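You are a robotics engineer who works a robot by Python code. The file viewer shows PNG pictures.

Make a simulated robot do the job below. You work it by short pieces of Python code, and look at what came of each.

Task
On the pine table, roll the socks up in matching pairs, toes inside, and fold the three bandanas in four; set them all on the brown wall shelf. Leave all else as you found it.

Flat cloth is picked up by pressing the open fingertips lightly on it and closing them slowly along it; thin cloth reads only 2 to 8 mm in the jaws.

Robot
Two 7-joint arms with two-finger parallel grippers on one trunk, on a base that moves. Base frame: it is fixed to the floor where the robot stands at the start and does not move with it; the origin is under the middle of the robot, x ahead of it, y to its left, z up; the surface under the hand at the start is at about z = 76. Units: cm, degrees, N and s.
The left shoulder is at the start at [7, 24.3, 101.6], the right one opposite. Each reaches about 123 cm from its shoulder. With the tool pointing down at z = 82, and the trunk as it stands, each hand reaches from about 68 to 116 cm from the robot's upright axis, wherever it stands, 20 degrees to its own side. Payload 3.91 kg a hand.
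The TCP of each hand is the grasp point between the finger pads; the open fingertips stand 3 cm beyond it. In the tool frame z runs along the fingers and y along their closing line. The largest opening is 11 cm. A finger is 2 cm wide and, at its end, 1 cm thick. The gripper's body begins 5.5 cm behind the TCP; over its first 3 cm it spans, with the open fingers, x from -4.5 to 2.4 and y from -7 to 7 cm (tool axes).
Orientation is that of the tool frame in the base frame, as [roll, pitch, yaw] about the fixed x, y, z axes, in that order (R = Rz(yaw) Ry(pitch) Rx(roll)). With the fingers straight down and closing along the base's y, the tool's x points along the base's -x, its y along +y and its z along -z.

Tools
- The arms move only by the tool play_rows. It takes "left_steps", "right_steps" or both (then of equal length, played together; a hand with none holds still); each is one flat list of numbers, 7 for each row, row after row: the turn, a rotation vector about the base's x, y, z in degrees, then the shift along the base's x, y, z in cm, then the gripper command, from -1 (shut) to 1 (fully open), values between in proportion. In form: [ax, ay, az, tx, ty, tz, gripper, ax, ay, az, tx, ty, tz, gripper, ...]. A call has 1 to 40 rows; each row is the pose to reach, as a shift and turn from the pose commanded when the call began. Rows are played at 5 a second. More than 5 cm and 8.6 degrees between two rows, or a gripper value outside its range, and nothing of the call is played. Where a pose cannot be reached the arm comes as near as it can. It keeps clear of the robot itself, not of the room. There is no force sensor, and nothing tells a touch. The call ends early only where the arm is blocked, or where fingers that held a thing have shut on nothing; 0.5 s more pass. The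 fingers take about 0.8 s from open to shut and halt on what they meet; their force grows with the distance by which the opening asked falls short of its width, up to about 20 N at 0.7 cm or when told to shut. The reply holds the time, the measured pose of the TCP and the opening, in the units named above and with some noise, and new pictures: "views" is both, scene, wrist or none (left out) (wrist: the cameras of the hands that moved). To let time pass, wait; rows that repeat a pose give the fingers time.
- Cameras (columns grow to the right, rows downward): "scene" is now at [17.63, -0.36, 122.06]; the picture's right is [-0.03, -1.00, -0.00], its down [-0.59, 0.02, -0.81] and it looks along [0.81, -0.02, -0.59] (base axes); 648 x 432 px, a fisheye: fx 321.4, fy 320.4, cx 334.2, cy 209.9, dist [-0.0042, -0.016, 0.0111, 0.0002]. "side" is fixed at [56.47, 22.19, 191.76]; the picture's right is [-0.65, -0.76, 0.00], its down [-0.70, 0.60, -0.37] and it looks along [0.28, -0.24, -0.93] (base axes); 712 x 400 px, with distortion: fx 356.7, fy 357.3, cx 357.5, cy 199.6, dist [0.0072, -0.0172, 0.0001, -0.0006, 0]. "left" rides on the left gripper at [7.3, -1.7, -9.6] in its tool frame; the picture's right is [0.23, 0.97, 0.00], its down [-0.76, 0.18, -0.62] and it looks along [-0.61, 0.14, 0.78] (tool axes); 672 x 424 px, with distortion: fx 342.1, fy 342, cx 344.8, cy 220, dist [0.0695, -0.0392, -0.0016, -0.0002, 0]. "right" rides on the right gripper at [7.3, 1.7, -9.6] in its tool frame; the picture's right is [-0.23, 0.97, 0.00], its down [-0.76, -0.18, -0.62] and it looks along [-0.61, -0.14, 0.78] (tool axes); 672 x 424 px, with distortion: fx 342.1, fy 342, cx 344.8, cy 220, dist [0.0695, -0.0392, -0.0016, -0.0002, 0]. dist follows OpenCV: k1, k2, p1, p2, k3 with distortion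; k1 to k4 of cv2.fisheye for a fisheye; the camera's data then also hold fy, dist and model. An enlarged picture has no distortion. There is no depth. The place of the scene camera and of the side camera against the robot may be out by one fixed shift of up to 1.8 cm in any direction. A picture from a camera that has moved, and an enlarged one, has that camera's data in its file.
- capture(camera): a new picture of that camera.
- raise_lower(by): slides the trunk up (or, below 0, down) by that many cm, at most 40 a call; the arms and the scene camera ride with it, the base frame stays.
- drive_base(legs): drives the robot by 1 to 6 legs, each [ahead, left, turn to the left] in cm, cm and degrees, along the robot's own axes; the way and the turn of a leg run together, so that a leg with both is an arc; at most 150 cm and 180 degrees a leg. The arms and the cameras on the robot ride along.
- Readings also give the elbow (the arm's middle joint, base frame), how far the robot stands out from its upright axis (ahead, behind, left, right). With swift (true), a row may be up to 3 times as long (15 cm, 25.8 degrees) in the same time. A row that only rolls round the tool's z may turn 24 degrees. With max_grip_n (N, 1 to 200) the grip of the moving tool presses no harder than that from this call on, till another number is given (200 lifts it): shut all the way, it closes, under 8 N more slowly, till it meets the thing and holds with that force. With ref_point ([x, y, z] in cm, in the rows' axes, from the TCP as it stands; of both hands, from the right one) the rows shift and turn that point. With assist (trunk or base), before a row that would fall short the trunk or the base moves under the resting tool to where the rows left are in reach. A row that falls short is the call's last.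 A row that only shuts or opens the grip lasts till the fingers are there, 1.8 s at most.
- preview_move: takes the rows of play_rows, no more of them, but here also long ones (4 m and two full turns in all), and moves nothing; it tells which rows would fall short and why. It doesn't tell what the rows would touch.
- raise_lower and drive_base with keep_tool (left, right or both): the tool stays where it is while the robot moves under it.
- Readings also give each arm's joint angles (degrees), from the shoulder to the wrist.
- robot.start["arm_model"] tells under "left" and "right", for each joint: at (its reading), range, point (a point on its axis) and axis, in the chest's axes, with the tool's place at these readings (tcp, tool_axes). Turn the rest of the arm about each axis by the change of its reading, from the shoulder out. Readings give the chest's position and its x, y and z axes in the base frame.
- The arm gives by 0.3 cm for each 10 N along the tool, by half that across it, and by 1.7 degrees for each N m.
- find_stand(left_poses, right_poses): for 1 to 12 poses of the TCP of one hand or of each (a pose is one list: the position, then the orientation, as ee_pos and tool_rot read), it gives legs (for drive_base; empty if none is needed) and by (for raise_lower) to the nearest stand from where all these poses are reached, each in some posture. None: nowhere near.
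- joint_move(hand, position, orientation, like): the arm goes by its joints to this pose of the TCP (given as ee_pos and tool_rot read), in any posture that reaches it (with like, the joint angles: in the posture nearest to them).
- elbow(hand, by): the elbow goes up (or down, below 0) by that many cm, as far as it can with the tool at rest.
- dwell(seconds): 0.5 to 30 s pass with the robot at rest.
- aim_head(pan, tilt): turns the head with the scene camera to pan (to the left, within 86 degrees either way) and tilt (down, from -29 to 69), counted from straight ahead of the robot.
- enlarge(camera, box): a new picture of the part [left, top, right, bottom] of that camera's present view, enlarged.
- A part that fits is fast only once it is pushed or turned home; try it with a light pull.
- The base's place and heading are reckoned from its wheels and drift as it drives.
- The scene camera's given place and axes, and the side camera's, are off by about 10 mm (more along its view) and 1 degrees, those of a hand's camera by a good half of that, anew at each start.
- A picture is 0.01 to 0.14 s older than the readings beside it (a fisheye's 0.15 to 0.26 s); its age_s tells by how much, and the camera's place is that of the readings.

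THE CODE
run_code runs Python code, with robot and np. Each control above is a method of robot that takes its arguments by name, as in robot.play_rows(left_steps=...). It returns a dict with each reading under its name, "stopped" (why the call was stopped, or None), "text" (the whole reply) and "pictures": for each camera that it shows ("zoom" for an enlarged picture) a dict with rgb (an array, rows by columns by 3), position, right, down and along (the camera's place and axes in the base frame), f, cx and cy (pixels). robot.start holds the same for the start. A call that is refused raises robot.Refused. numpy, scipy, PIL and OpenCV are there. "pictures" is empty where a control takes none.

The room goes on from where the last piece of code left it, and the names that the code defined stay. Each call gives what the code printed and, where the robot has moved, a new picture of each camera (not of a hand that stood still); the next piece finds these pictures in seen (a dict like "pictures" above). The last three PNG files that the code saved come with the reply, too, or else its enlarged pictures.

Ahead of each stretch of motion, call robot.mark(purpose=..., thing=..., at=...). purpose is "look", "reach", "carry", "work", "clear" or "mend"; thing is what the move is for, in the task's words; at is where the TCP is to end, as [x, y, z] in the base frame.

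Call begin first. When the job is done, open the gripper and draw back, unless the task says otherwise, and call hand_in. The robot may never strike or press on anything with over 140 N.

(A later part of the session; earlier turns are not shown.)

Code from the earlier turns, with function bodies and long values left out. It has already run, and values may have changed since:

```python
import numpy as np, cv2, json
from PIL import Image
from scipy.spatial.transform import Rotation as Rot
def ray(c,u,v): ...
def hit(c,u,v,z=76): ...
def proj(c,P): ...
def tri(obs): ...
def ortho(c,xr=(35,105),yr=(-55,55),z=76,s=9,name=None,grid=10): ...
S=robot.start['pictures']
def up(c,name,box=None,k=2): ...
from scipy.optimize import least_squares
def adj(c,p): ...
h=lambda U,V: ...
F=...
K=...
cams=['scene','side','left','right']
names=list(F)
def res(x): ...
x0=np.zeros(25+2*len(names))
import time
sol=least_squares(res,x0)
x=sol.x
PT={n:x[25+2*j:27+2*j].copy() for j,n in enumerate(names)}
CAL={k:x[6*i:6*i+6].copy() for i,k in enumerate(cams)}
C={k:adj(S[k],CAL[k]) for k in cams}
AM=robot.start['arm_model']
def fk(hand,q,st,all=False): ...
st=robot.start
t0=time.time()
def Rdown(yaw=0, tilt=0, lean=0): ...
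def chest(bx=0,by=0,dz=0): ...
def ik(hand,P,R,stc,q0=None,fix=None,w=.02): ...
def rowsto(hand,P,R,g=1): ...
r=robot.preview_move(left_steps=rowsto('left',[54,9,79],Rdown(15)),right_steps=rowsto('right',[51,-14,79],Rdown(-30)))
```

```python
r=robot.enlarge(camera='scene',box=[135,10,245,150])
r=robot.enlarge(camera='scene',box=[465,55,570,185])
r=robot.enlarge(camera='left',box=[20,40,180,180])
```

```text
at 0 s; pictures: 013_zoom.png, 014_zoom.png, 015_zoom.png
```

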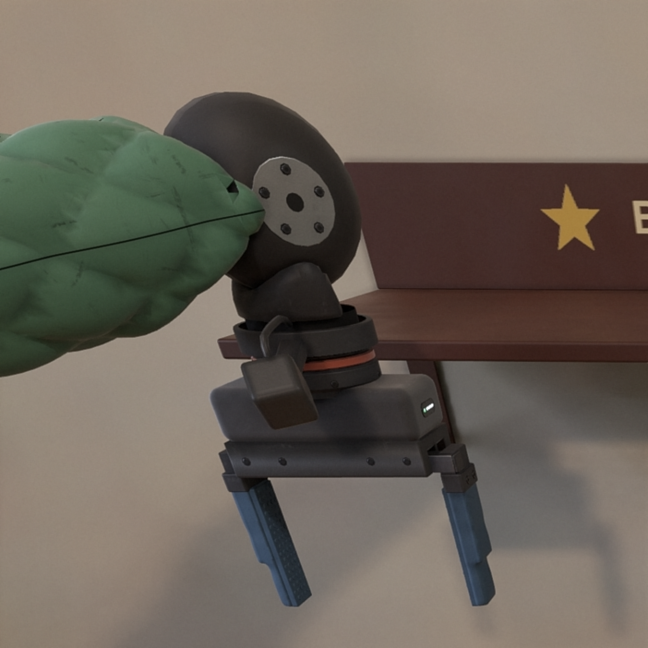

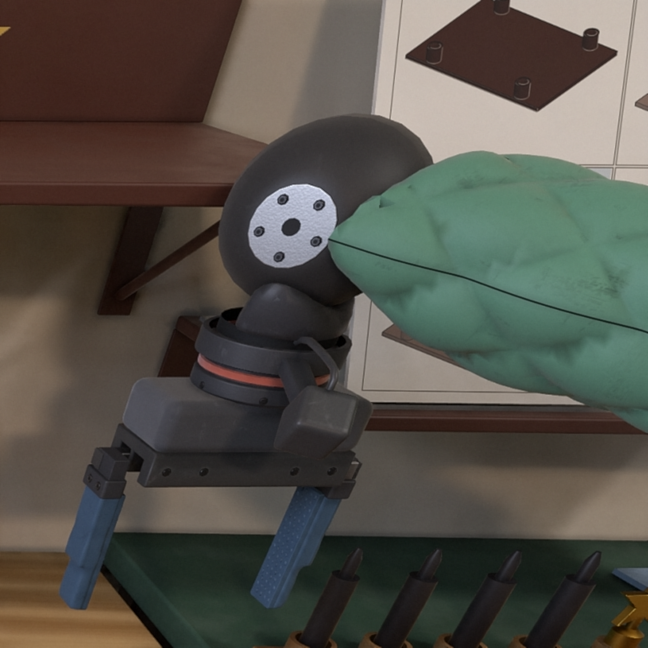

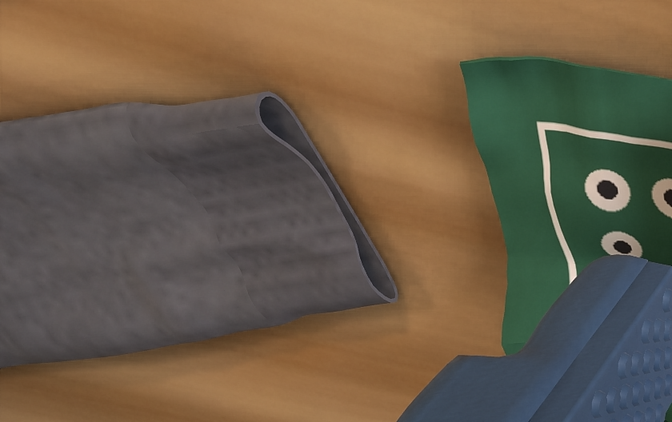

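```python
def straight(hand,P,slope,stc,q0):
    # posture with joint6=0, TCP at P, tool sloping down by slope
    def f(v):
        q=np.r_[v,q0[4],0,q0[6]];p,T=fk(hand,q,stc)
        return list(p-P)+[np.degrees(np.arcsin(-T[2,2]))-slope]
    s=least_squares(f,q0[:4]);q=np.r_[s.x,q0[4],0,q0[6]]
    return q,s.cost
for dz in (15,25):
  for P in([62,0,97],[68,5,97],[75,5,97]):
    for sl in (0,15,30):
        q,c=straight('right',np.array(P),sl,chest(0,0,dz),np.array([60,50,-88,120,160,0,165.]))
        p,T,pts=fk('right',q,chest(0,0,dz),True)
        print(dz,P,sl,q.round(0),round(c,2),'yaw',np.degrees(np.arctan2(T[1,2],T[0,2])).round(0),'x',T[:,0].round(2),'elbow',pts[3].round(0))
from scipy.spatial.transform import Slerp
from scipy.interpolate import PchipInterpolator
ST=dict(robot.start)
CMD={hd:[np.array(ST[hd+'_ee_pos'],float),Rot.from_euler('xyz',ST[hd+'_tool_rot'],degrees=True).as_matrix(),11.] for hd in('left','right')}
def meas(hd): return np.array(ST[hd+'_ee_pos'],float),Rot.from_euler('xyz',ST[hd+'_tool_rot'],degrees=True).as_matrix()
def sync(hd): CMD[hd][0],CMD[hd][1]=meas(hd)
def upd(r,show=True):
    for k,v in r.items():
        if k!='pictures': ST[k]=v
    if show:
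        print('t',ST['time_s'],'stopped',r.get('stopped'))
        for hd in('left','right'):
            p,R=meas(hd)
            print(' ',hd,p,ST[hd+'_tool_rot'],'open',ST[hd+'_opening'],'err',(p-CMD[hd][0]).round(2),round(np.degrees(Rot.from_matrix(R@CMD[hd][1].T).magnitude()),1),'q',ST[hd+'_joint angles'])
def path(hd,wps,ns):
    # wps: list of (P,R,w) (None keeps the last); ns: rows per leg; smooth through all
    cur=list(CMD[hd]);L=[cur]
    for w in wps:
        cur=[cur[i] if w[i] is None else (np.array(w[i],float) if i<2 else float(w[i])) for i in range(3)];L.append(cur)
    tk=np.r_[0,np.cumsum(ns)];t=np.arange(1,tk[-1]+1)
    from scipy.interpolate import CubicHermiteSpline
    def interp(V):
        V=np.array(V,float);d=PchipInterpolator(tk,V).derivative()(tk)
        d[0]=.4*(V[1]-V[0])/ns[0];d[-1]=.2*(V[-1]-V[-2])/ns[-1]
        return CubicHermiteSpline(tk,V,d)(t)
    Ps=interp([l[0] for l in L]);W=np.interp(t,tk,[l[2] for l in L])
    Rs=Slerp(tk,Rot.from_matrix([l[1] for l in L]))(t).as_matrix()
    return [(Ps[i],Rs[i],W[i]) for i in range(len(t))]
def torows(hd,tr):
    p0,R0,_=CMD[hd];out=[];prev=np.zeros(3)
    for P,R,w in tr:
        rv=Rot.from_matrix(R@R0.T).as_rotvec();a=np.linalg.norm(rv)
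        if a>1e-6:
            c=[rv+rv/a*2*np.pi*k for k in(-2,-1,0,1,2)];rv=min(c,key=lambda v:np.linalg.norm(v-prev))
        prev=rv
        out+=list(np.degrees(rv))+list(P-p0)+[float(np.clip(2*w/11-1,-1,1))]
    return [float(v) for v in out]
def steps(hd,tr):
    L=[CMD[hd]]+list(tr)
    return max(np.linalg.norm(a[0]-b[0]) for a,b in zip(L,L[1:])),max(np.degrees(Rot.from_matrix(a[1]@b[1].T).magnitude()) for a,b in zip(L,L[1:]))
def play(left=None,right=None,preview=False,show=True,**kw):
    a={}
    T={k:v for k,v in(('left',left),('right',right)) if v is not None}
    for hd,tr in T.items(): a[hd+'_steps']=torows(hd,tr)
    if preview:
        print({hd:np.round(steps(hd,tr),1).tolist() for hd,tr in T.items()},robot.preview_move(**a)['text']);return
    t0=time.time();r=robot.play_rows(**a,**kw)
    for hd,tr in T.items(): CMD[hd]=[np.array(tr[-1][0]),np.array(tr[-1][1]),tr[-1][2]]
    upd(r,show)
    if r.get('stopped'): print(r['text'])
    if show: print('wall',round(time.time()-t0,1))
    return r
def cam(c,name): return adj(c,CAL[name])
def cap(name): return cam(robot.capture(camera=name)['pictures'][name],name)
def zoom(name,box,fn=None):
    c=cam(robot.enlarge(camera=name,box=[int(b) for b in box])['pictures']['zoom'],name)
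    if fn: Image.fromarray(c['rgb']).save(fn)
    return c
zc=zoom('side',[290,160,480,350]);ortho(zc,xr=(42,102),yr=(-28,22),z=76.5,s=15,name='a.png',grid=5)
```

```text
15 [62, 0, 97] 0 [ 60.  53. -80. 128. 160.   0. 165.] 0.0 yaw 73.0 x [ 0.94 -0.28  0.21] elbow [ 39. -65.  98.]
15 [62, 0, 97] 15 [  92.   51. -110.  128.  160.    0.  165.] 0.0 yaw 78.0 x [ 0.91 -0.09  0.4 ] elbow [ 45. -64. 115.]
15 [62, 0, 97] 30 [ 115.   42. -131.  128.  160.    0.  165.] 0.0 yaw 79.0 x [0.85 0.14 0.51] elbow [ 47. -58. 131.]
15 [68, 5, 97] 0 [ 64.  45. -82. 120. 160.   0. 165.] 0.0 yaw 73.0 x [ 0.93 -0.28  0.24] elbow [ 45. -60.  98.]
15 [68, 5, 97] 15 [  91.   44. -108.  120.  160.    0.  165.] 0.0 yaw 77.0 x [ 0.89 -0.08  0.44] elbow [ 50. -59. 115.]
15 [68, 5, 97] 30 [ 112.   35. -128.  120.  160.    0.  165.] 0.0 yaw 78.0 x [0.82 0.15 0.56] elbow [ 51. -53. 131.]
15 [75, 5, 97] 0 [ 65.  42. -80. 113. 160.   0. 165.] 0.0 yaw 69.0 x [ 0.9  -0.35  0.26] elbow [ 47. -58.  98.]
15 [75, 5, 97] 15 [  91.   41. -106.  113.  160.    0.  165.] 0.0 yaw 72.0 x [ 0.87 -0.15  0.47] elbow [ 51. -57. 115.]
15 [75, 5, 97] 30 [ 112.   32. -128.  113.  160.    0.  165.] 0.0 yaw 72.0 x [0.8 0.1 0.6] elbow [ 53. -51. 131.]
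25 [62, 0, 97] 0 [ 43.  50. -72. 124. 160.   0. 165.] 0.0 yaw 69.0 x [ 0.93 -0.36  0.01] elbow [ 35. -63.  99.]
25 [62, 0, 97] 15 [  76.   51. -104.  124.  160.    0.  165.] 0.0 yaw 77.0 x [ 0.96 -0.16  0.23] elbow [ 44. -64. 116.]
25 [62, 0, 97] 30 [ 102.   42. -128.  124.  160.    0.  165.] 0.0 yaw 82.0 x [0.93 0.08 0.36] elbow [ 50. -58. 132.]
25 [68, 5, 97] 0 [ 49.  43. -75. 116. 160.   0. 165.] 0.0 yaw 69.0 x [ 0.93 -0.36  0.05] elbow [ 41. -58.  99.]
25 [68, 5, 97] 15 [  78.   43. -103.  116.  160.    0.  165.] 0.0 yaw 76.0 x [ 0.95 -0.15  0.28] elbow [ 49. -59. 116.]
25 [68, 5, 97] 30 [ 100.   35. -125.  116.  160.    0.  165.] 0.0 yaw 80.0 x [0.9  0.09 0.43] elbow [ 54. -53. 132.]
25 [75, 5, 97] 0 [ 51.  40. -74. 109. 160.   0. 165.] 0.0 yaw 65.0 x [ 0.9  -0.42  0.07] elbow [ 43. -56.  99.]
25 [75, 5, 97] 15 [  78.   41. -101.  109.  160.    0.  165.] 0.0 yaw 71.0 x [ 0.92 -0.22  0.32] elbow [ 50. -57. 116.]
25 [75, 5, 97] 30 [ 100.   33. -124.  109.  160.    0.  165.] 0.0 yaw 74.0 x [0.88 0.03 0.48] elbow [ 55. -51. 132.]
at 0 s; pictures: a.png
```

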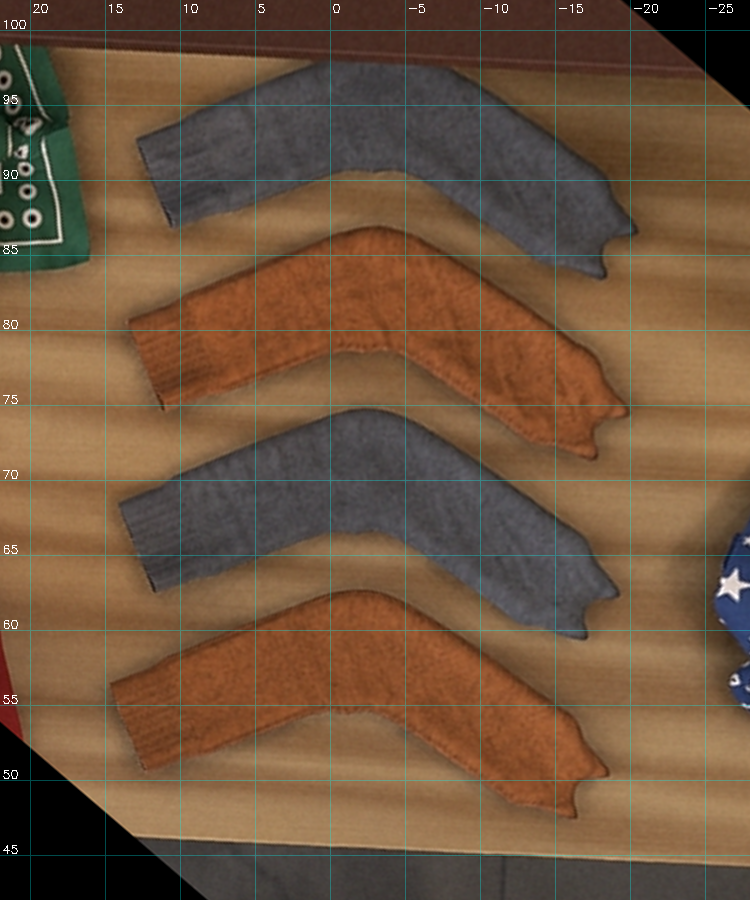

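```python
robot.mark(purpose='reach',thing='orange sock',at=[79.2,8.5,83])
t0=time.time()
r=robot.raise_lower(by=25,keep_tool='both');upd(r);print(time.time()-t0)
sync('left');sync('right')
L=path('left',[([79.2,8.5,84],Rdown(21),4.5)],[11])
Rr=path('right',[([75.7,-14.5,84],Rdown(-34),4.5)],[11])
play(L,Rr,preview=True)
r=play(L,Rr)
```

```text
t 4.5 stopped None
  left [80.77 32.43 97.75] [179.9, 0.0, 180.0] open 11.0 err [ 0.    0.03 -0.12] 0.0 q [88.0, 52.9, -96.9, 98.4, 87.1, -81.5, 45.7]
  right [ 79.55 -39.24  89.34] [-179.9, -0.1, 179.9] open 11.0 err [-0.04  0.01 -0.07] 0.0 q [75.7, 57.1, -89.1, 96.1, 80.7, -79.5, 39.8]
3.1075916290283203
{'left': [3.4, 1.9], 'right': [3.1, 3.1]} every row is in reach
t 7.7 stopped None
  left [79.1   8.5  84.33] [179.8, 0.0, -159.1] open 4.52 err [-0.1   0.    0.33] 0.2 q [79.1, 32.6, -99.1, 94.5, 78.8, -75.8, 85.1]
  right [ 75.62 -14.46  84.23] [-179.9, 0.0, 146.2] open 4.5 err [-0.08  0.04  0.23] 0.2 q [71.2, 40.1, -89.5, 101.2, 73.0, -81.3, 96.1]
wall 2.5
at 8 s; pictures: scene, right, left, side
```

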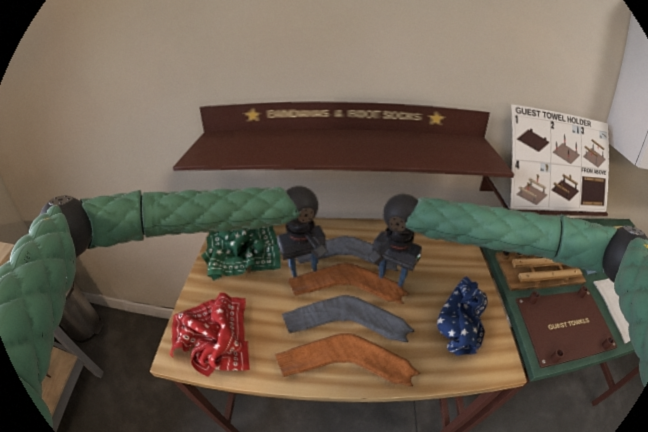

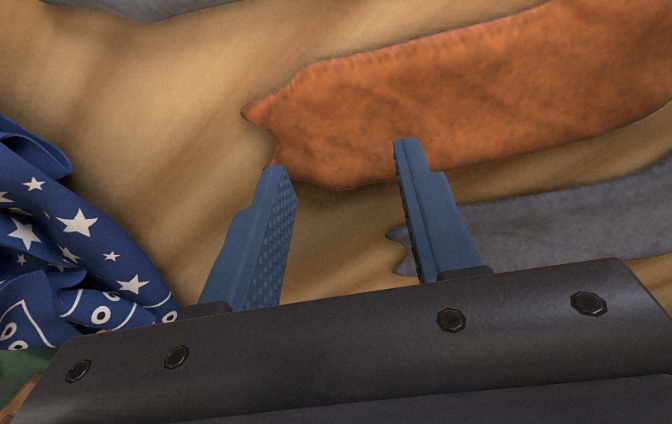

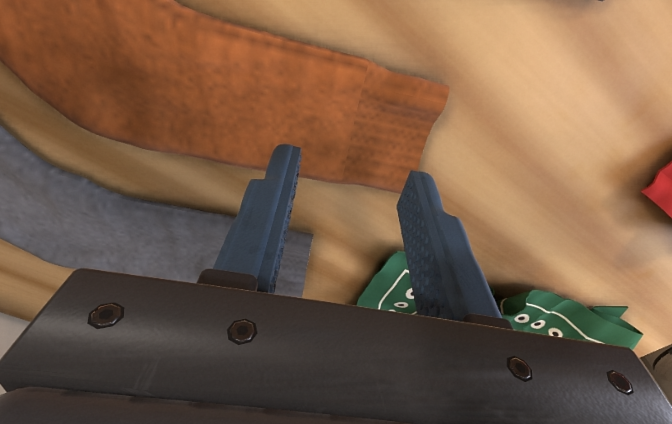

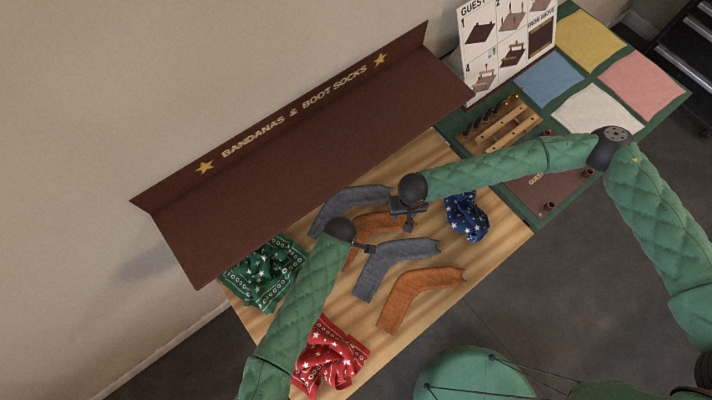

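```python
V1=dict(seen)
a=ortho(cam(seen['left'],'left'),xr=(66,96),yr=(-5,25),z=76.3,s=20,grid=5)
b=ortho(cam(seen['right'],'right'),xr=(62,92),yr=(-32,-2),z=76.3,s=20,grid=5)
Image.fromarray(np.hstack([a,b])).save('a.png')
up(seen['scene'],'b.png',box=[140,90,560,410],k=3)
for nm,c,uv in(('o2cn',seen['left'],(448,86)),('o2tn',seen['right'],(240,112)),('g2cf',seen['left'],(311,234)),('g2tn',seen['right'],(386,236)),('gc',seen['left'],(393,251))):
    print(nm,[hit(cam(c,'left' if c is seen['left'] else 'right'),*uv,z).round(2) for z in(76,76.5)],PT[nm].round(2))
print(tri([(cam(seen['left'],'left'),311,234),(C['left'],*h(160,143))]))
```

```text
o2cn [array([74.93, 11.44, 76.  ]), array([74.88, 11.23, 76.5 ])] [75.06 11.21]
o2tn [array([ 71.61, -18.07,  76.  ]), array([ 71.59, -17.83,  76.5 ])] [ 71.49 -17.48]
g2cf [array([87.33, 10.71, 76.  ]), array([86.93, 10.52, 76.5 ])] [92.83 13.03]
g2tn [array([ 83.81, -18.68,  76.  ]), array([ 83.45, -18.42,  76.5 ])] [ 83.5  -18.14]
gc [array([85.43, 16.44, 76.  ]), array([85.09, 16.09, 76.5 ])] [85.07 15.95]
(array([87.13462112, 10.57368603, 76.34290167]), [0.07, 0.07])
at 8 s; pictures: a.png, b.png
```

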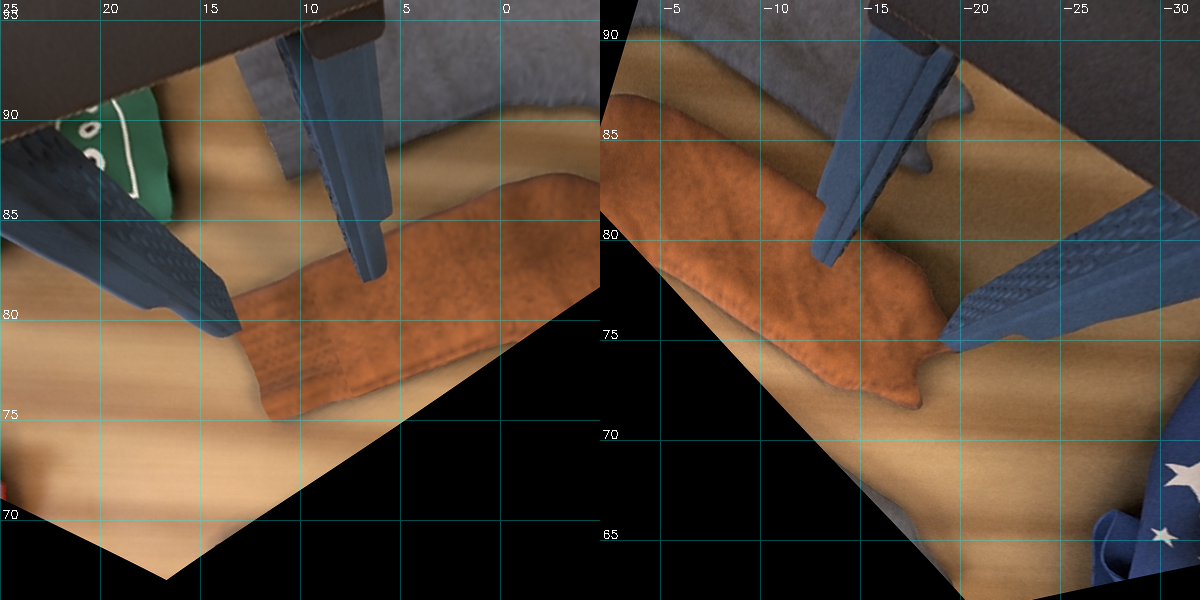

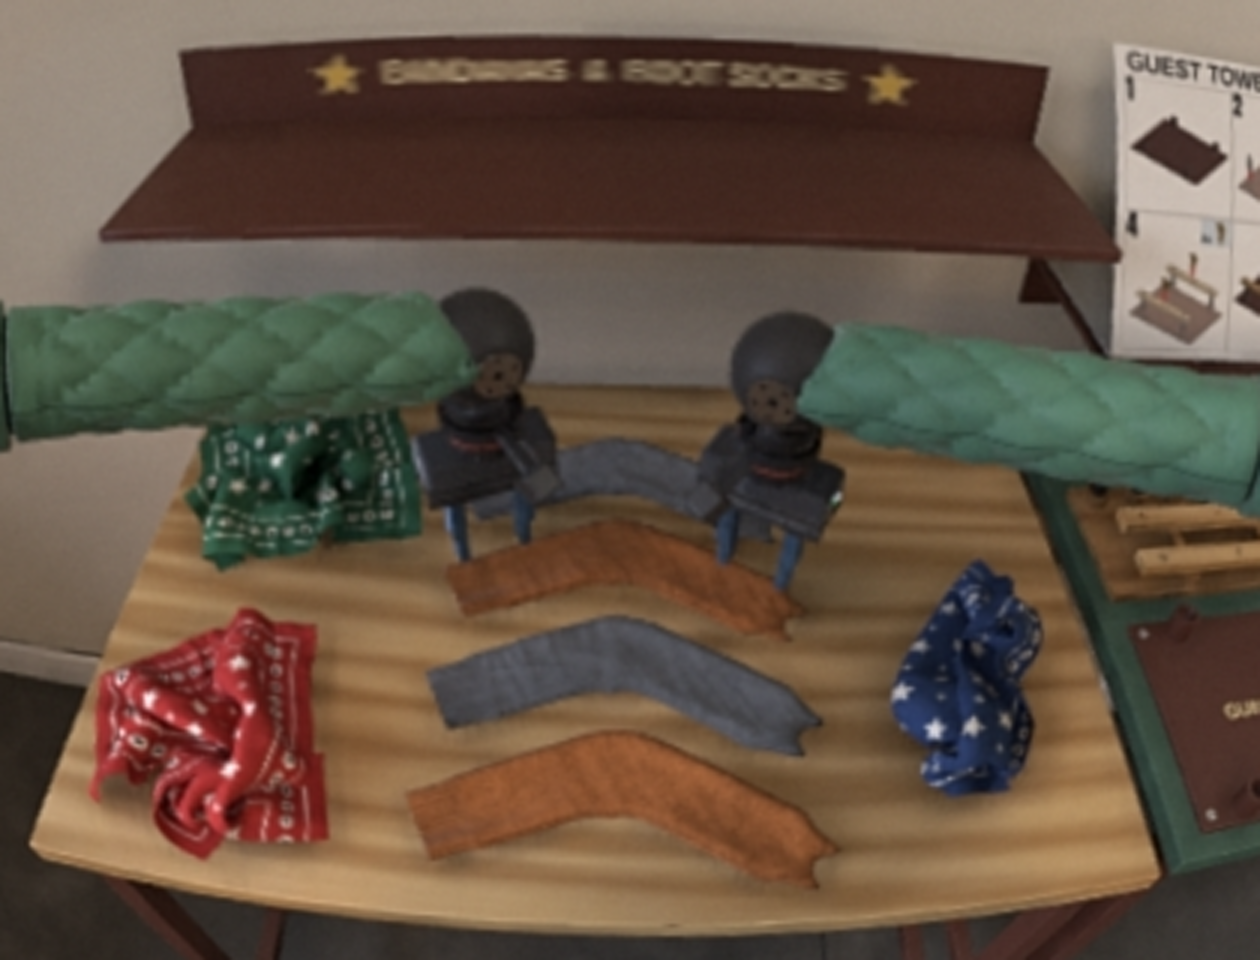

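```python
sync('left');sync('right')
robot.mark(purpose='reach',thing='orange sock',at=[79.2,8.5,79.3])
L=path('left',[([79.2,8.5,80.2],Rdown(21),4.5),([79.2,8.5,79.3],None,None)],[3,3])
Rr=path('right',[([75.8,-14.6,80.2],Rdown(-34),4.5),([75.8,-14.6,79.3],None,None)],[3,3])
r=play(L,Rr)
print(r['text'])
```

```text
t 9.3 stopped None
  left [79.16  8.48 79.34] [179.8, 0.0, -159.1] open 4.51 err [-0.04 -0.02  0.04] 0.2 q [76.6, 31.3, -100.9, 91.7, 76.9, -72.7, 84.4]
  right [ 75.82 -14.65  79.34] [180.0, -0.1, 145.7] open 4.5 err [ 0.02 -0.05  0.04] 0.3 q [68.3, 39.2, -90.4, 98.2, 70.6, -78.5, 95.4]
wall 3.7
time_s: 9.3
left_ee_pos: [79.16, 8.48, 79.34]
left_tool_rot: [179.8, 0.0, -159.1]
left_opening: 4.51
left_joint angles: [76.6, 31.3, -100.9, 91.7, 76.9, -72.7, 84.4]
left_elbow: [53.6, 49.3, 114.8]
right_ee_pos: [75.82, -14.65, 79.34]
right_tool_rot: [180.0, -0.1, 145.7]
right_opening: 4.5
right_joint angles: [68.3, 39.2, -90.4, 98.2, 70.6, -78.5, 95.4]
right_elbow: [48.1, -55.5, 110.21]
left joints allow a turn about the tool's z of: [250.0, -90.0]
right joints allow a turn about the tool's z of: [80.0, -270.0]
trunk travel left (down, up): [-71.1, 22.9]
robot x, y, heading: [-0.04, -0.02, -0.0]
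stands out: [85.0, 27.0, 58.0, 64.0]
chest position: [1.33, -0.06, 126.49]
chest axes: [[0.9999, 0.0001, -0.0105], [-0.0001, 1.0, 0.0005], [0.0105, -0.0005, 0.9999]]
head pan, tilt: [-1.5, 35.7]
at 9 s; pictures: scene, right, left, side
```

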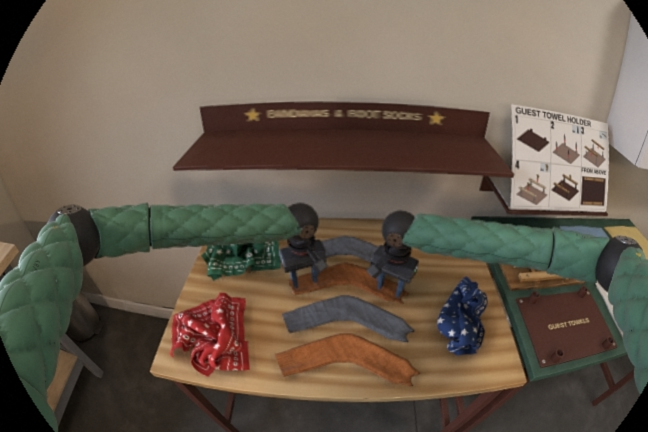

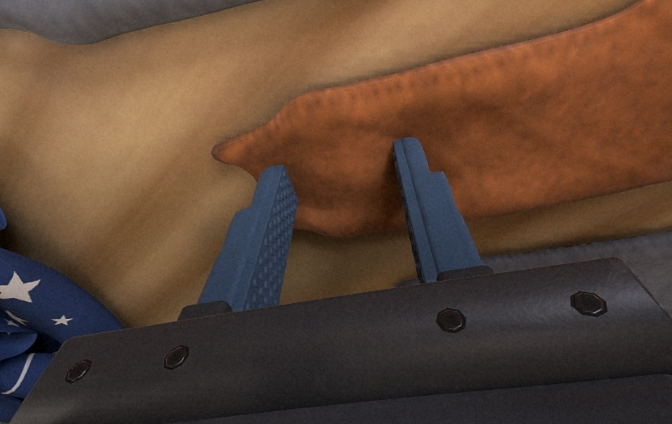

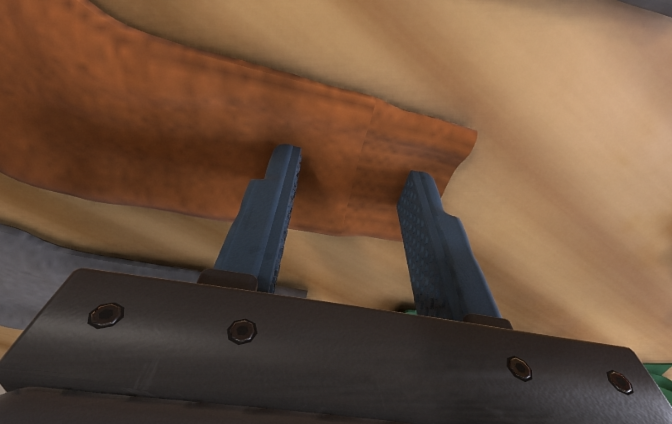

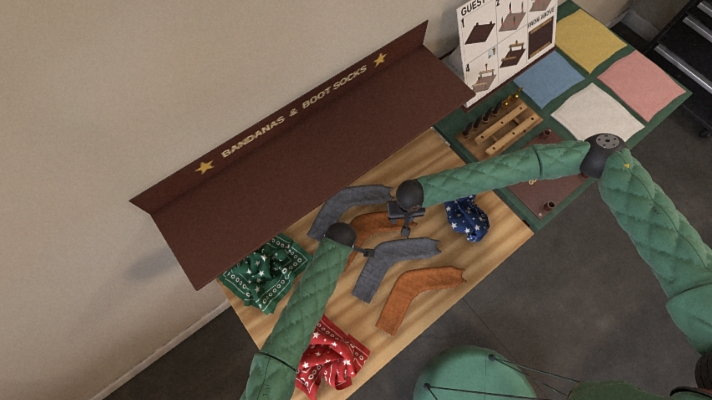

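```python
V2=dict(seen)
print(tri([(cam(V1['left'],'left'),448,86),(cam(V2['left'],'left'),477,130)]))
print(tri([(cam(V1['right'],'right'),240,112),(cam(V2['right'],'right'),211,153)]))
def match(c1,c2,name,mask=None):
    s=cv2.SIFT_create(contrastThreshold=.005)
    g1,g2=[cv2.cvtColor(c['rgb'],cv2.COLOR_RGB2GRAY) for c in(c1,c2)]
    k1,d1=s.detectAndCompute(g1,None);k2,d2=s.detectAndCompute(g2,None);out=[]
    for a,b in cv2.BFMatcher().knnMatch(d1,d2,k=2):
        if a.distance<.75*b.distance:
            p,q=k1[a.queryIdx].pt,k2[a.trainIdx].pt
            if np.hypot(p[0]-q[0],p[1]-q[1])>8:
                P,e=tri([(cam(c1,name),*p),(cam(c2,name),*q)])
                if e[0]<.08: out.append(P)
    return np.array(out)
for hd in('left','right'):
    o=match(V1[hd],V2[hd],hd);print(hd,len(o),o.round(2).tolist() if len(o) else '')
zoom('left',[230,100,490,260]);zoom('right',[200,90,460,250]);
```

```text
(array([74.94375259, 11.1605668 , 76.62781729]), [0.07, 0.07])
(array([ 71.6148011 , -17.84427713,  76.46306377]), [0.02, 0.02])
left 48 [[94.55, -2.41, 76.61], [94.52, -2.0, 76.54], [92.07, -2.34, 76.49], [92.86, -2.04, 76.63], [93.02, -1.93, 76.73], [92.91, -1.89, 76.63], [91.32, -1.8, 76.24], [91.72, -0.92, 76.54], [91.24, -0.87, 76.16], [80.63, -1.43, 76.57], [79.82, -0.8, 76.55], [79.34, -0.54, 76.63], [79.64, -0.39, 76.47], [80.08, -0.15, 76.71], [79.05, 0.1, 76.38], [89.4, 3.36, 75.65], [78.96, 0.38, 76.27], [78.9, 0.48, 75.23], [78.74, 0.92, 76.27], [79.74, 1.67, 76.3], [78.55, 1.36, 76.38], [78.71, 1.76, 76.41], [78.25, 2.01, 76.61], [86.39, 5.22, 75.55], [78.41, 2.48, 76.48], [78.09, 3.14, 76.67], [77.66, 3.45, 76.73], [55.85, -1.91, 112.64], [46.21, -3.56, 133.19], [78.52, 3.96, 76.31], [77.84, 3.75, 76.64], [79.06, 4.21, 75.35], [86.34, 8.11, 73.95], [77.78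, 4.65, 76.74], [76.6, 5.84, 77.31], [76.6, 6.49, 77.25], [77.9, 8.0, 75.55], [77.35, 7.63, 76.32], [76.88, 7.26, 76.71], [77.11, 7.92, 76.39], [76.45, 7.6, 76.96], [77.63, 12.42, 75.3], [76.35, 12.5, 74.34], [74.36, 11.32, 76.43], [75.65, 18.82, 71.91], [76.89, 19.62, 75.26], [77.29, 29.99, 75.85], [77.94, 31.2, 75.75]]
right 46 [[70.84, -34.55, 80.31], [69.37, -34.13, 77.9], [68.68, -29.4, 78.68], [70.29, -35.36, 78.05], [68.99, -28.46, 78.05], [70.85, -30.86, 77.97], [70.85, -30.86, 77.97], [70.76, -30.59, 77.96], [70.95, -25.03, 75.68], [67.59, -16.61, 75.5], [70.88, -21.18, 78.0], [69.21, -15.45, 76.03], [71.82, -18.02, 76.19], [80.07, -33.52, 66.35], [76.71, -24.46, 74.88], [72.34, -15.9, 76.96], [72.35, -11.57, 77.38], [74.07, -12.05, 77.42], [74.37, -11.2, 77.17], [74.75, -11.02, 77.6], [74.83, -10.72, 77.74], [74.83, -10.72, 77.74], [74.65, -10.41, 77.33], [75.2, -10.4, 77.52], [75.22, -10.4, 77.47], [57.31, -2.69, 114.12], [76.0, -9.43, 77.34], [62.66, -5.23, 104.46], [76.23, -8.79, 76.76], [75.96, -8.51, 77.14], [76.51, -8.23, 76.99], [77.08, -7.54, 76.51], [77.06, -7.51, 76.93], [77.52, -7.42, 76.78], [79.94, -8.83, 76.95], [79.94, -8.83, 76.95], [78.3, -7.54, 76.75], [80.92, -8.0, 76.93], [78.29, -6.4, 76.74], [78.59, -6.34, 76.74], [82.5, -8.54, 77.4], [78.63, -5.79, 76.51], [79.52, -5.82, 76.91], [79.84, -5.69, 76.95], [83.23, -7.39, 77.35], [89.12, -7.07, 76.23]]
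at 9 s; pictures: 023_zoom.png, 024_zoom.png
```

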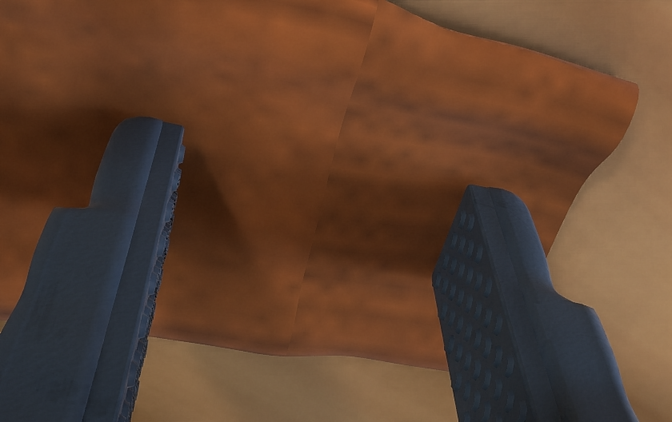

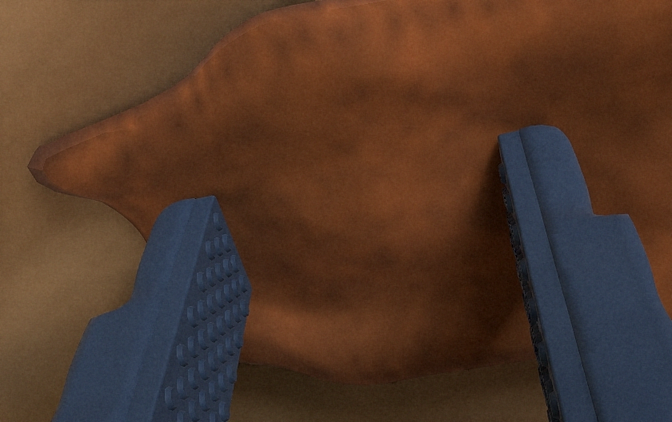

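```python
L=path('left',[([79.2,8.5,79.0],None,None)],[2])
Rr=path('right',[([75.8,-14.6,79.0],None,None)],[2])
r=play(L,Rr)
```

```text
t 9.9 stopped None
  left [79.15  8.51 79.31] [179.9, 0.0, -159.1] open 4.52 err [-0.05  0.01  0.31] 0.1 q [76.5, 31.3, -100.8, 91.5, 76.9, -72.6, 84.3]
  right [ 75.82 -14.61  79.26] [180.0, 0.0, 145.7] open 4.5 err [ 0.02 -0.01  0.26] 0.3 q [68.2, 39.1, -90.4, 98.0, 70.5, -78.3, 95.3]
wall 3.3
at 10 s; pictures: scene, side
```

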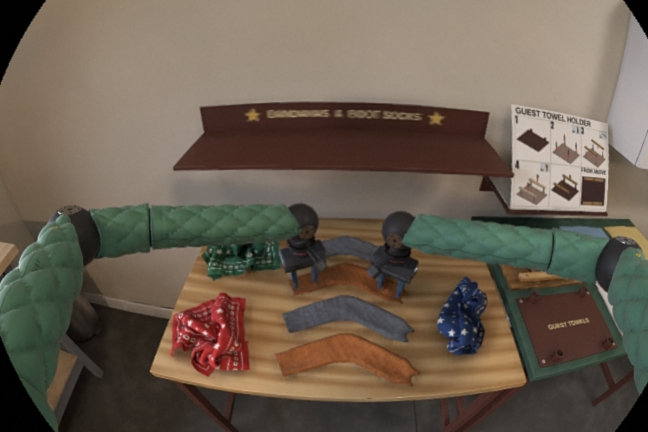

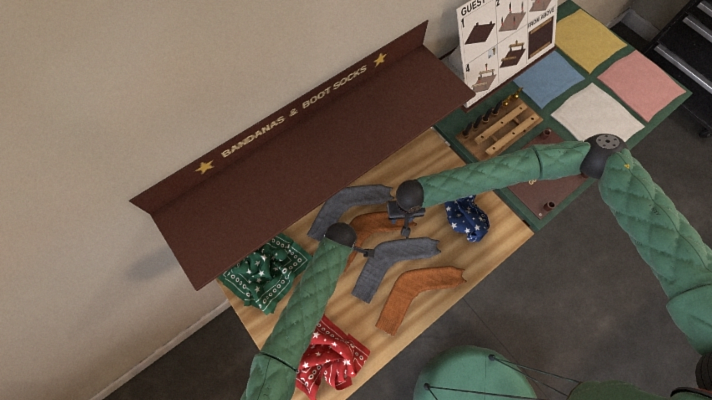

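```python
robot.mark(purpose='work',thing='orange sock',at=[79.2,8.5,79.15])
L=path('left',[([79.2,8.5,79.15],None,0),(None,None,0)],[8,2])
Rr=path('right',[([75.8,-14.6,79.15],None,0),(None,None,0)],[8,2])
r=play(L,Rr,max_grip_n=12)
```

```text
t 14.3 stopped None
  left [79.22  8.46 79.32] [-179.7, -0.1, -159.2] open 0.42 err [ 0.02 -0.04  0.17] 0.4 q [76.4, 31.4, -100.6, 91.6, 77.0, -72.4, 84.0]
  right [ 75.84 -14.55  79.3 ] [179.9, 0.0, 145.9] open 0.35 err [0.04 0.05 0.15] 0.1 q [69.0, 39.0, -91.4, 98.1, 70.9, -77.8, 95.4]
wall 31.2
at 14 s; pictures: scene, right, left, side
```

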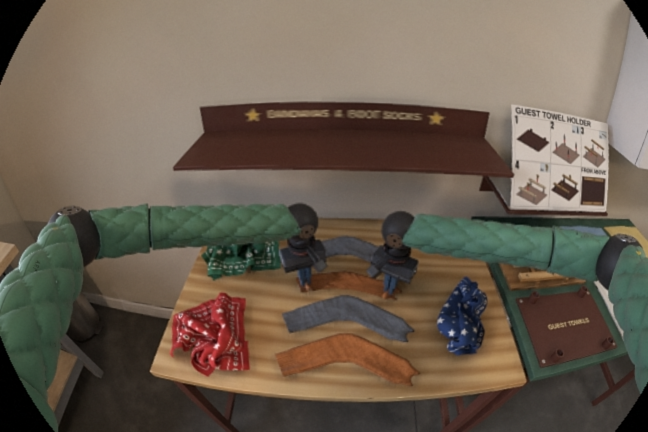

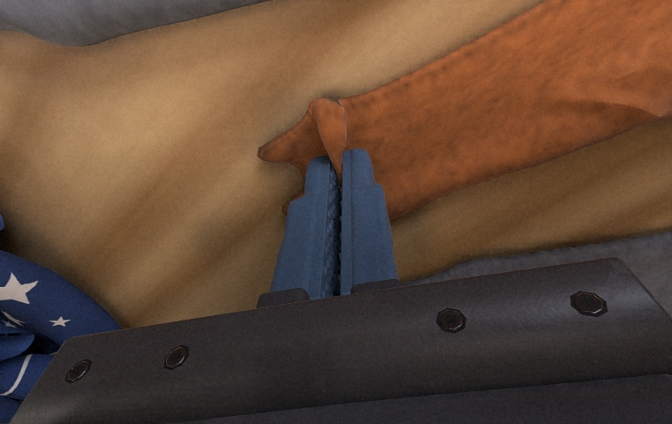

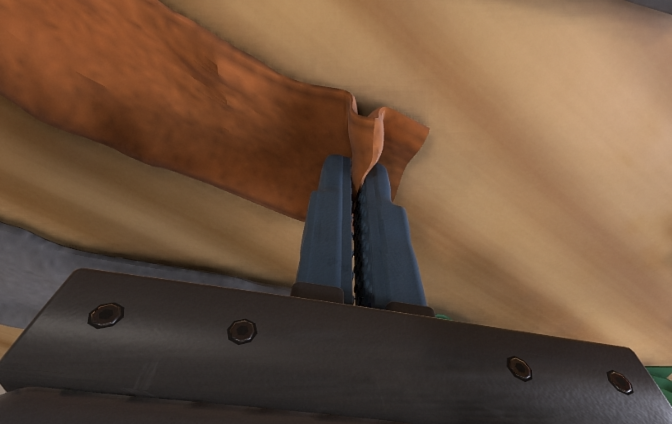

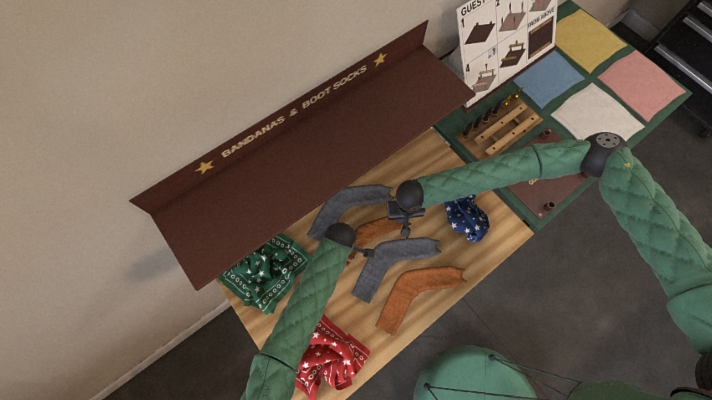

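```python
zoom('scene',[265,235,425,395],'a.png')
a=ortho(cam(seen['left'],'left'),xr=(66,96),yr=(-10,20),z=76.3,s=20,grid=5)
b=ortho(cam(seen['right'],'right'),xr=(66,96),yr=(-25,5),z=76.3,s=20,grid=5)
Image.fromarray(np.hstack([a,b])).save('b.png')
```

```text
at 14 s; pictures: a.png, b.png
```

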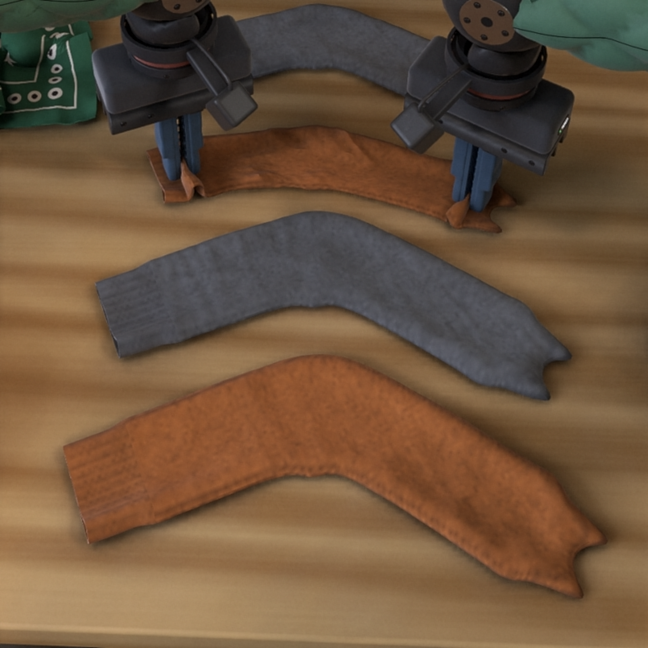

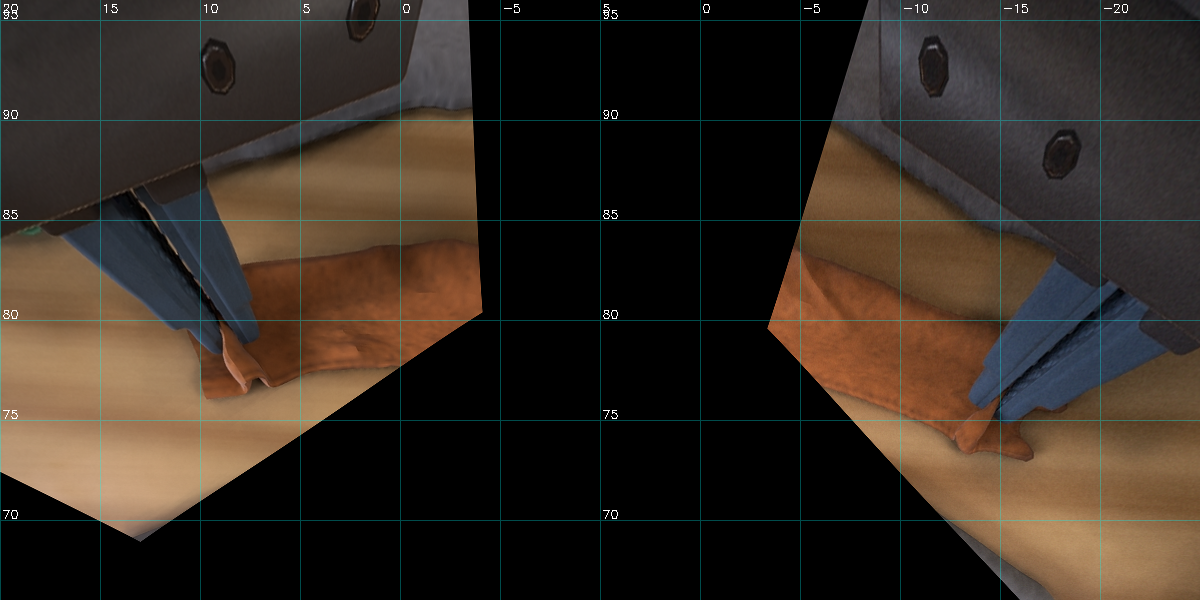

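```python
robot.mark(purpose='carry',thing='orange sock',at=[55.6,7.6,80])
L=path('left',[([78.5,7.4,84],None,0),([62,7.7,84.5],None,0),([55.6,7.7,80.0],None,0)],[4,7,5])
Rr=path('right',[([75.3,-13.6,84],None,0),([59,-12.4,84.5],None,0),([52.6,-12.0,80.0],None,0)],[4,7,5])
play(L,Rr,preview=True)
r=play(L,Rr)
zoom('scene',[255,275,435,405],'a.png');
```

```text
{'left': [3.1, 0.0], 'right': [3.1, 0.0]} every row is in reach
t 17.9 stopped None
  left [55.55  7.78 79.94] [-179.8, -0.1, -159.2] open 0.4 err [-0.05  0.08 -0.06] 0.3 q [73.7, 39.3, -105.1, 121.8, 64.7, -75.6, 108.3]
  right [ 52.59 -12.02  80.03] [-180.0, 0.1, 145.9] open 0.35 err [-0.01 -0.02  0.03] 0.1 q [63.7, 45.9, -95.4, 126.4, 60.0, -82.0, 117.8]
wall 25.8
at 18 s; pictures: scene, right, left, side, a.png
```

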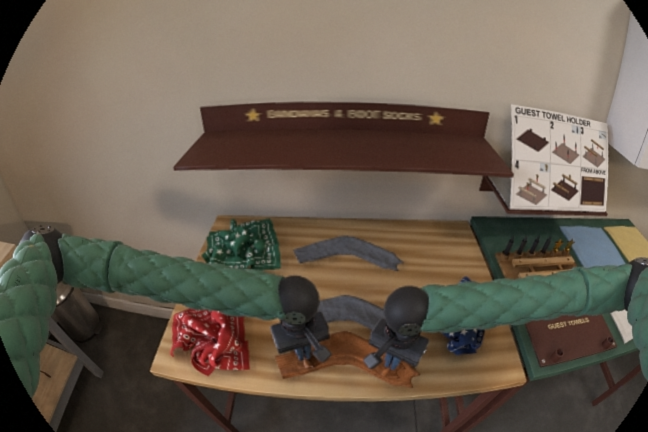

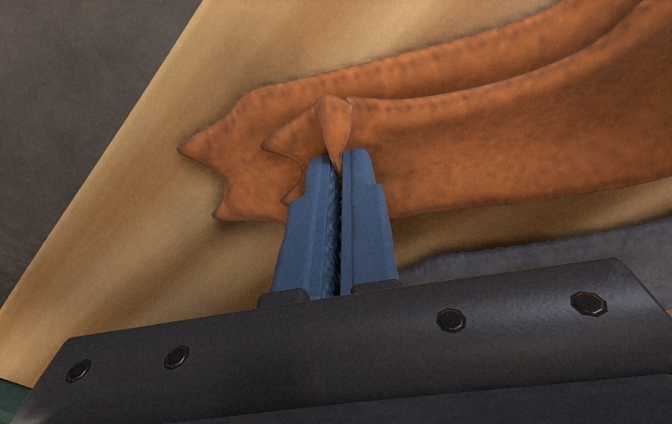

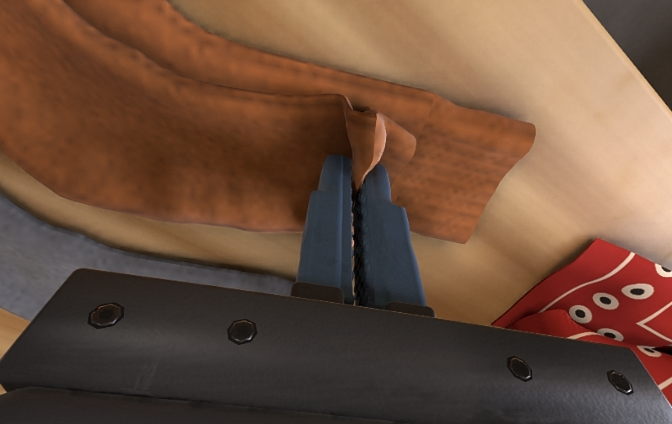

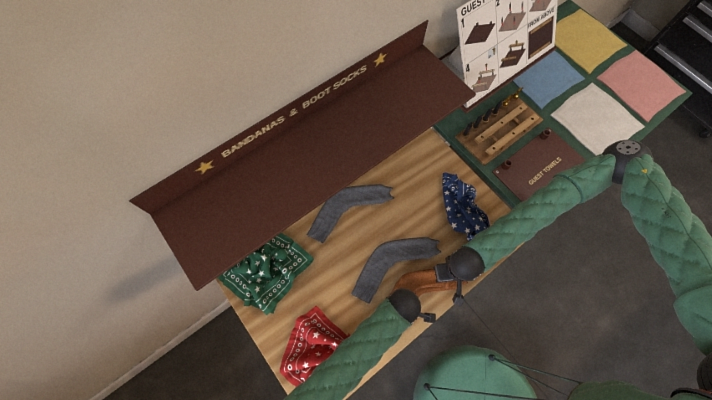

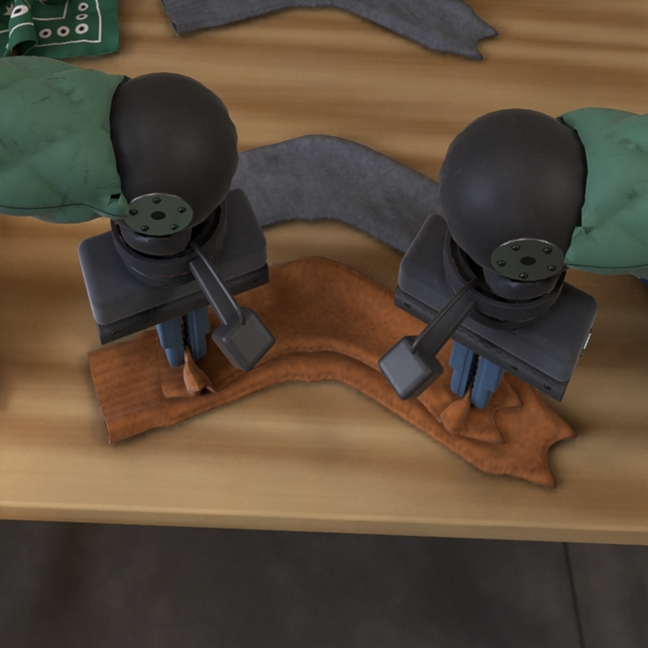

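```python
dL=np.array([-.358,.934,0]);dR=np.array([-.56,-.83,0])
pl=np.array([54.8,7.5,79.85]);pr=np.array([51.9,-11.5,79.85])
robot.mark(purpose='clear',thing='orange sock',at=list(pl+2.1*dL+[0,0,2]))
L=path('left',[(pl,None,0),(pl+2.1*dL,None,4.6),(pl+2.3*dL+[0,0,2],None,5)],[2,5,2])
Rr=path('right',[(pr,None,0),(pr+2.1*dR,None,4.6),(pr+2.3*dR+[0,0,2],None,5)],[2,5,2])
r=play(L,Rr)
zoom('scene',[255,275,435,405],'a.png');
```

```text
t 20.3 stopped None
  left [53.92  9.67 81.81] [-179.6, 0.2, -159.1] open 5.03 err [-0.06  0.02 -0.04] 0.5 q [74.6, 42.1, -105.1, 125.4, 64.5, -76.3, 108.9]
  right [ 50.59 -13.41  81.88] [180.0, -0.2, 145.9] open 4.97 err [-0.02 -0.    0.03] 0.2 q [64.4, 48.3, -95.5, 130.0, 60.6, -82.6, 118.6]
wall 17.2
at 20 s; pictures: scene, right, left, side, a.png
```

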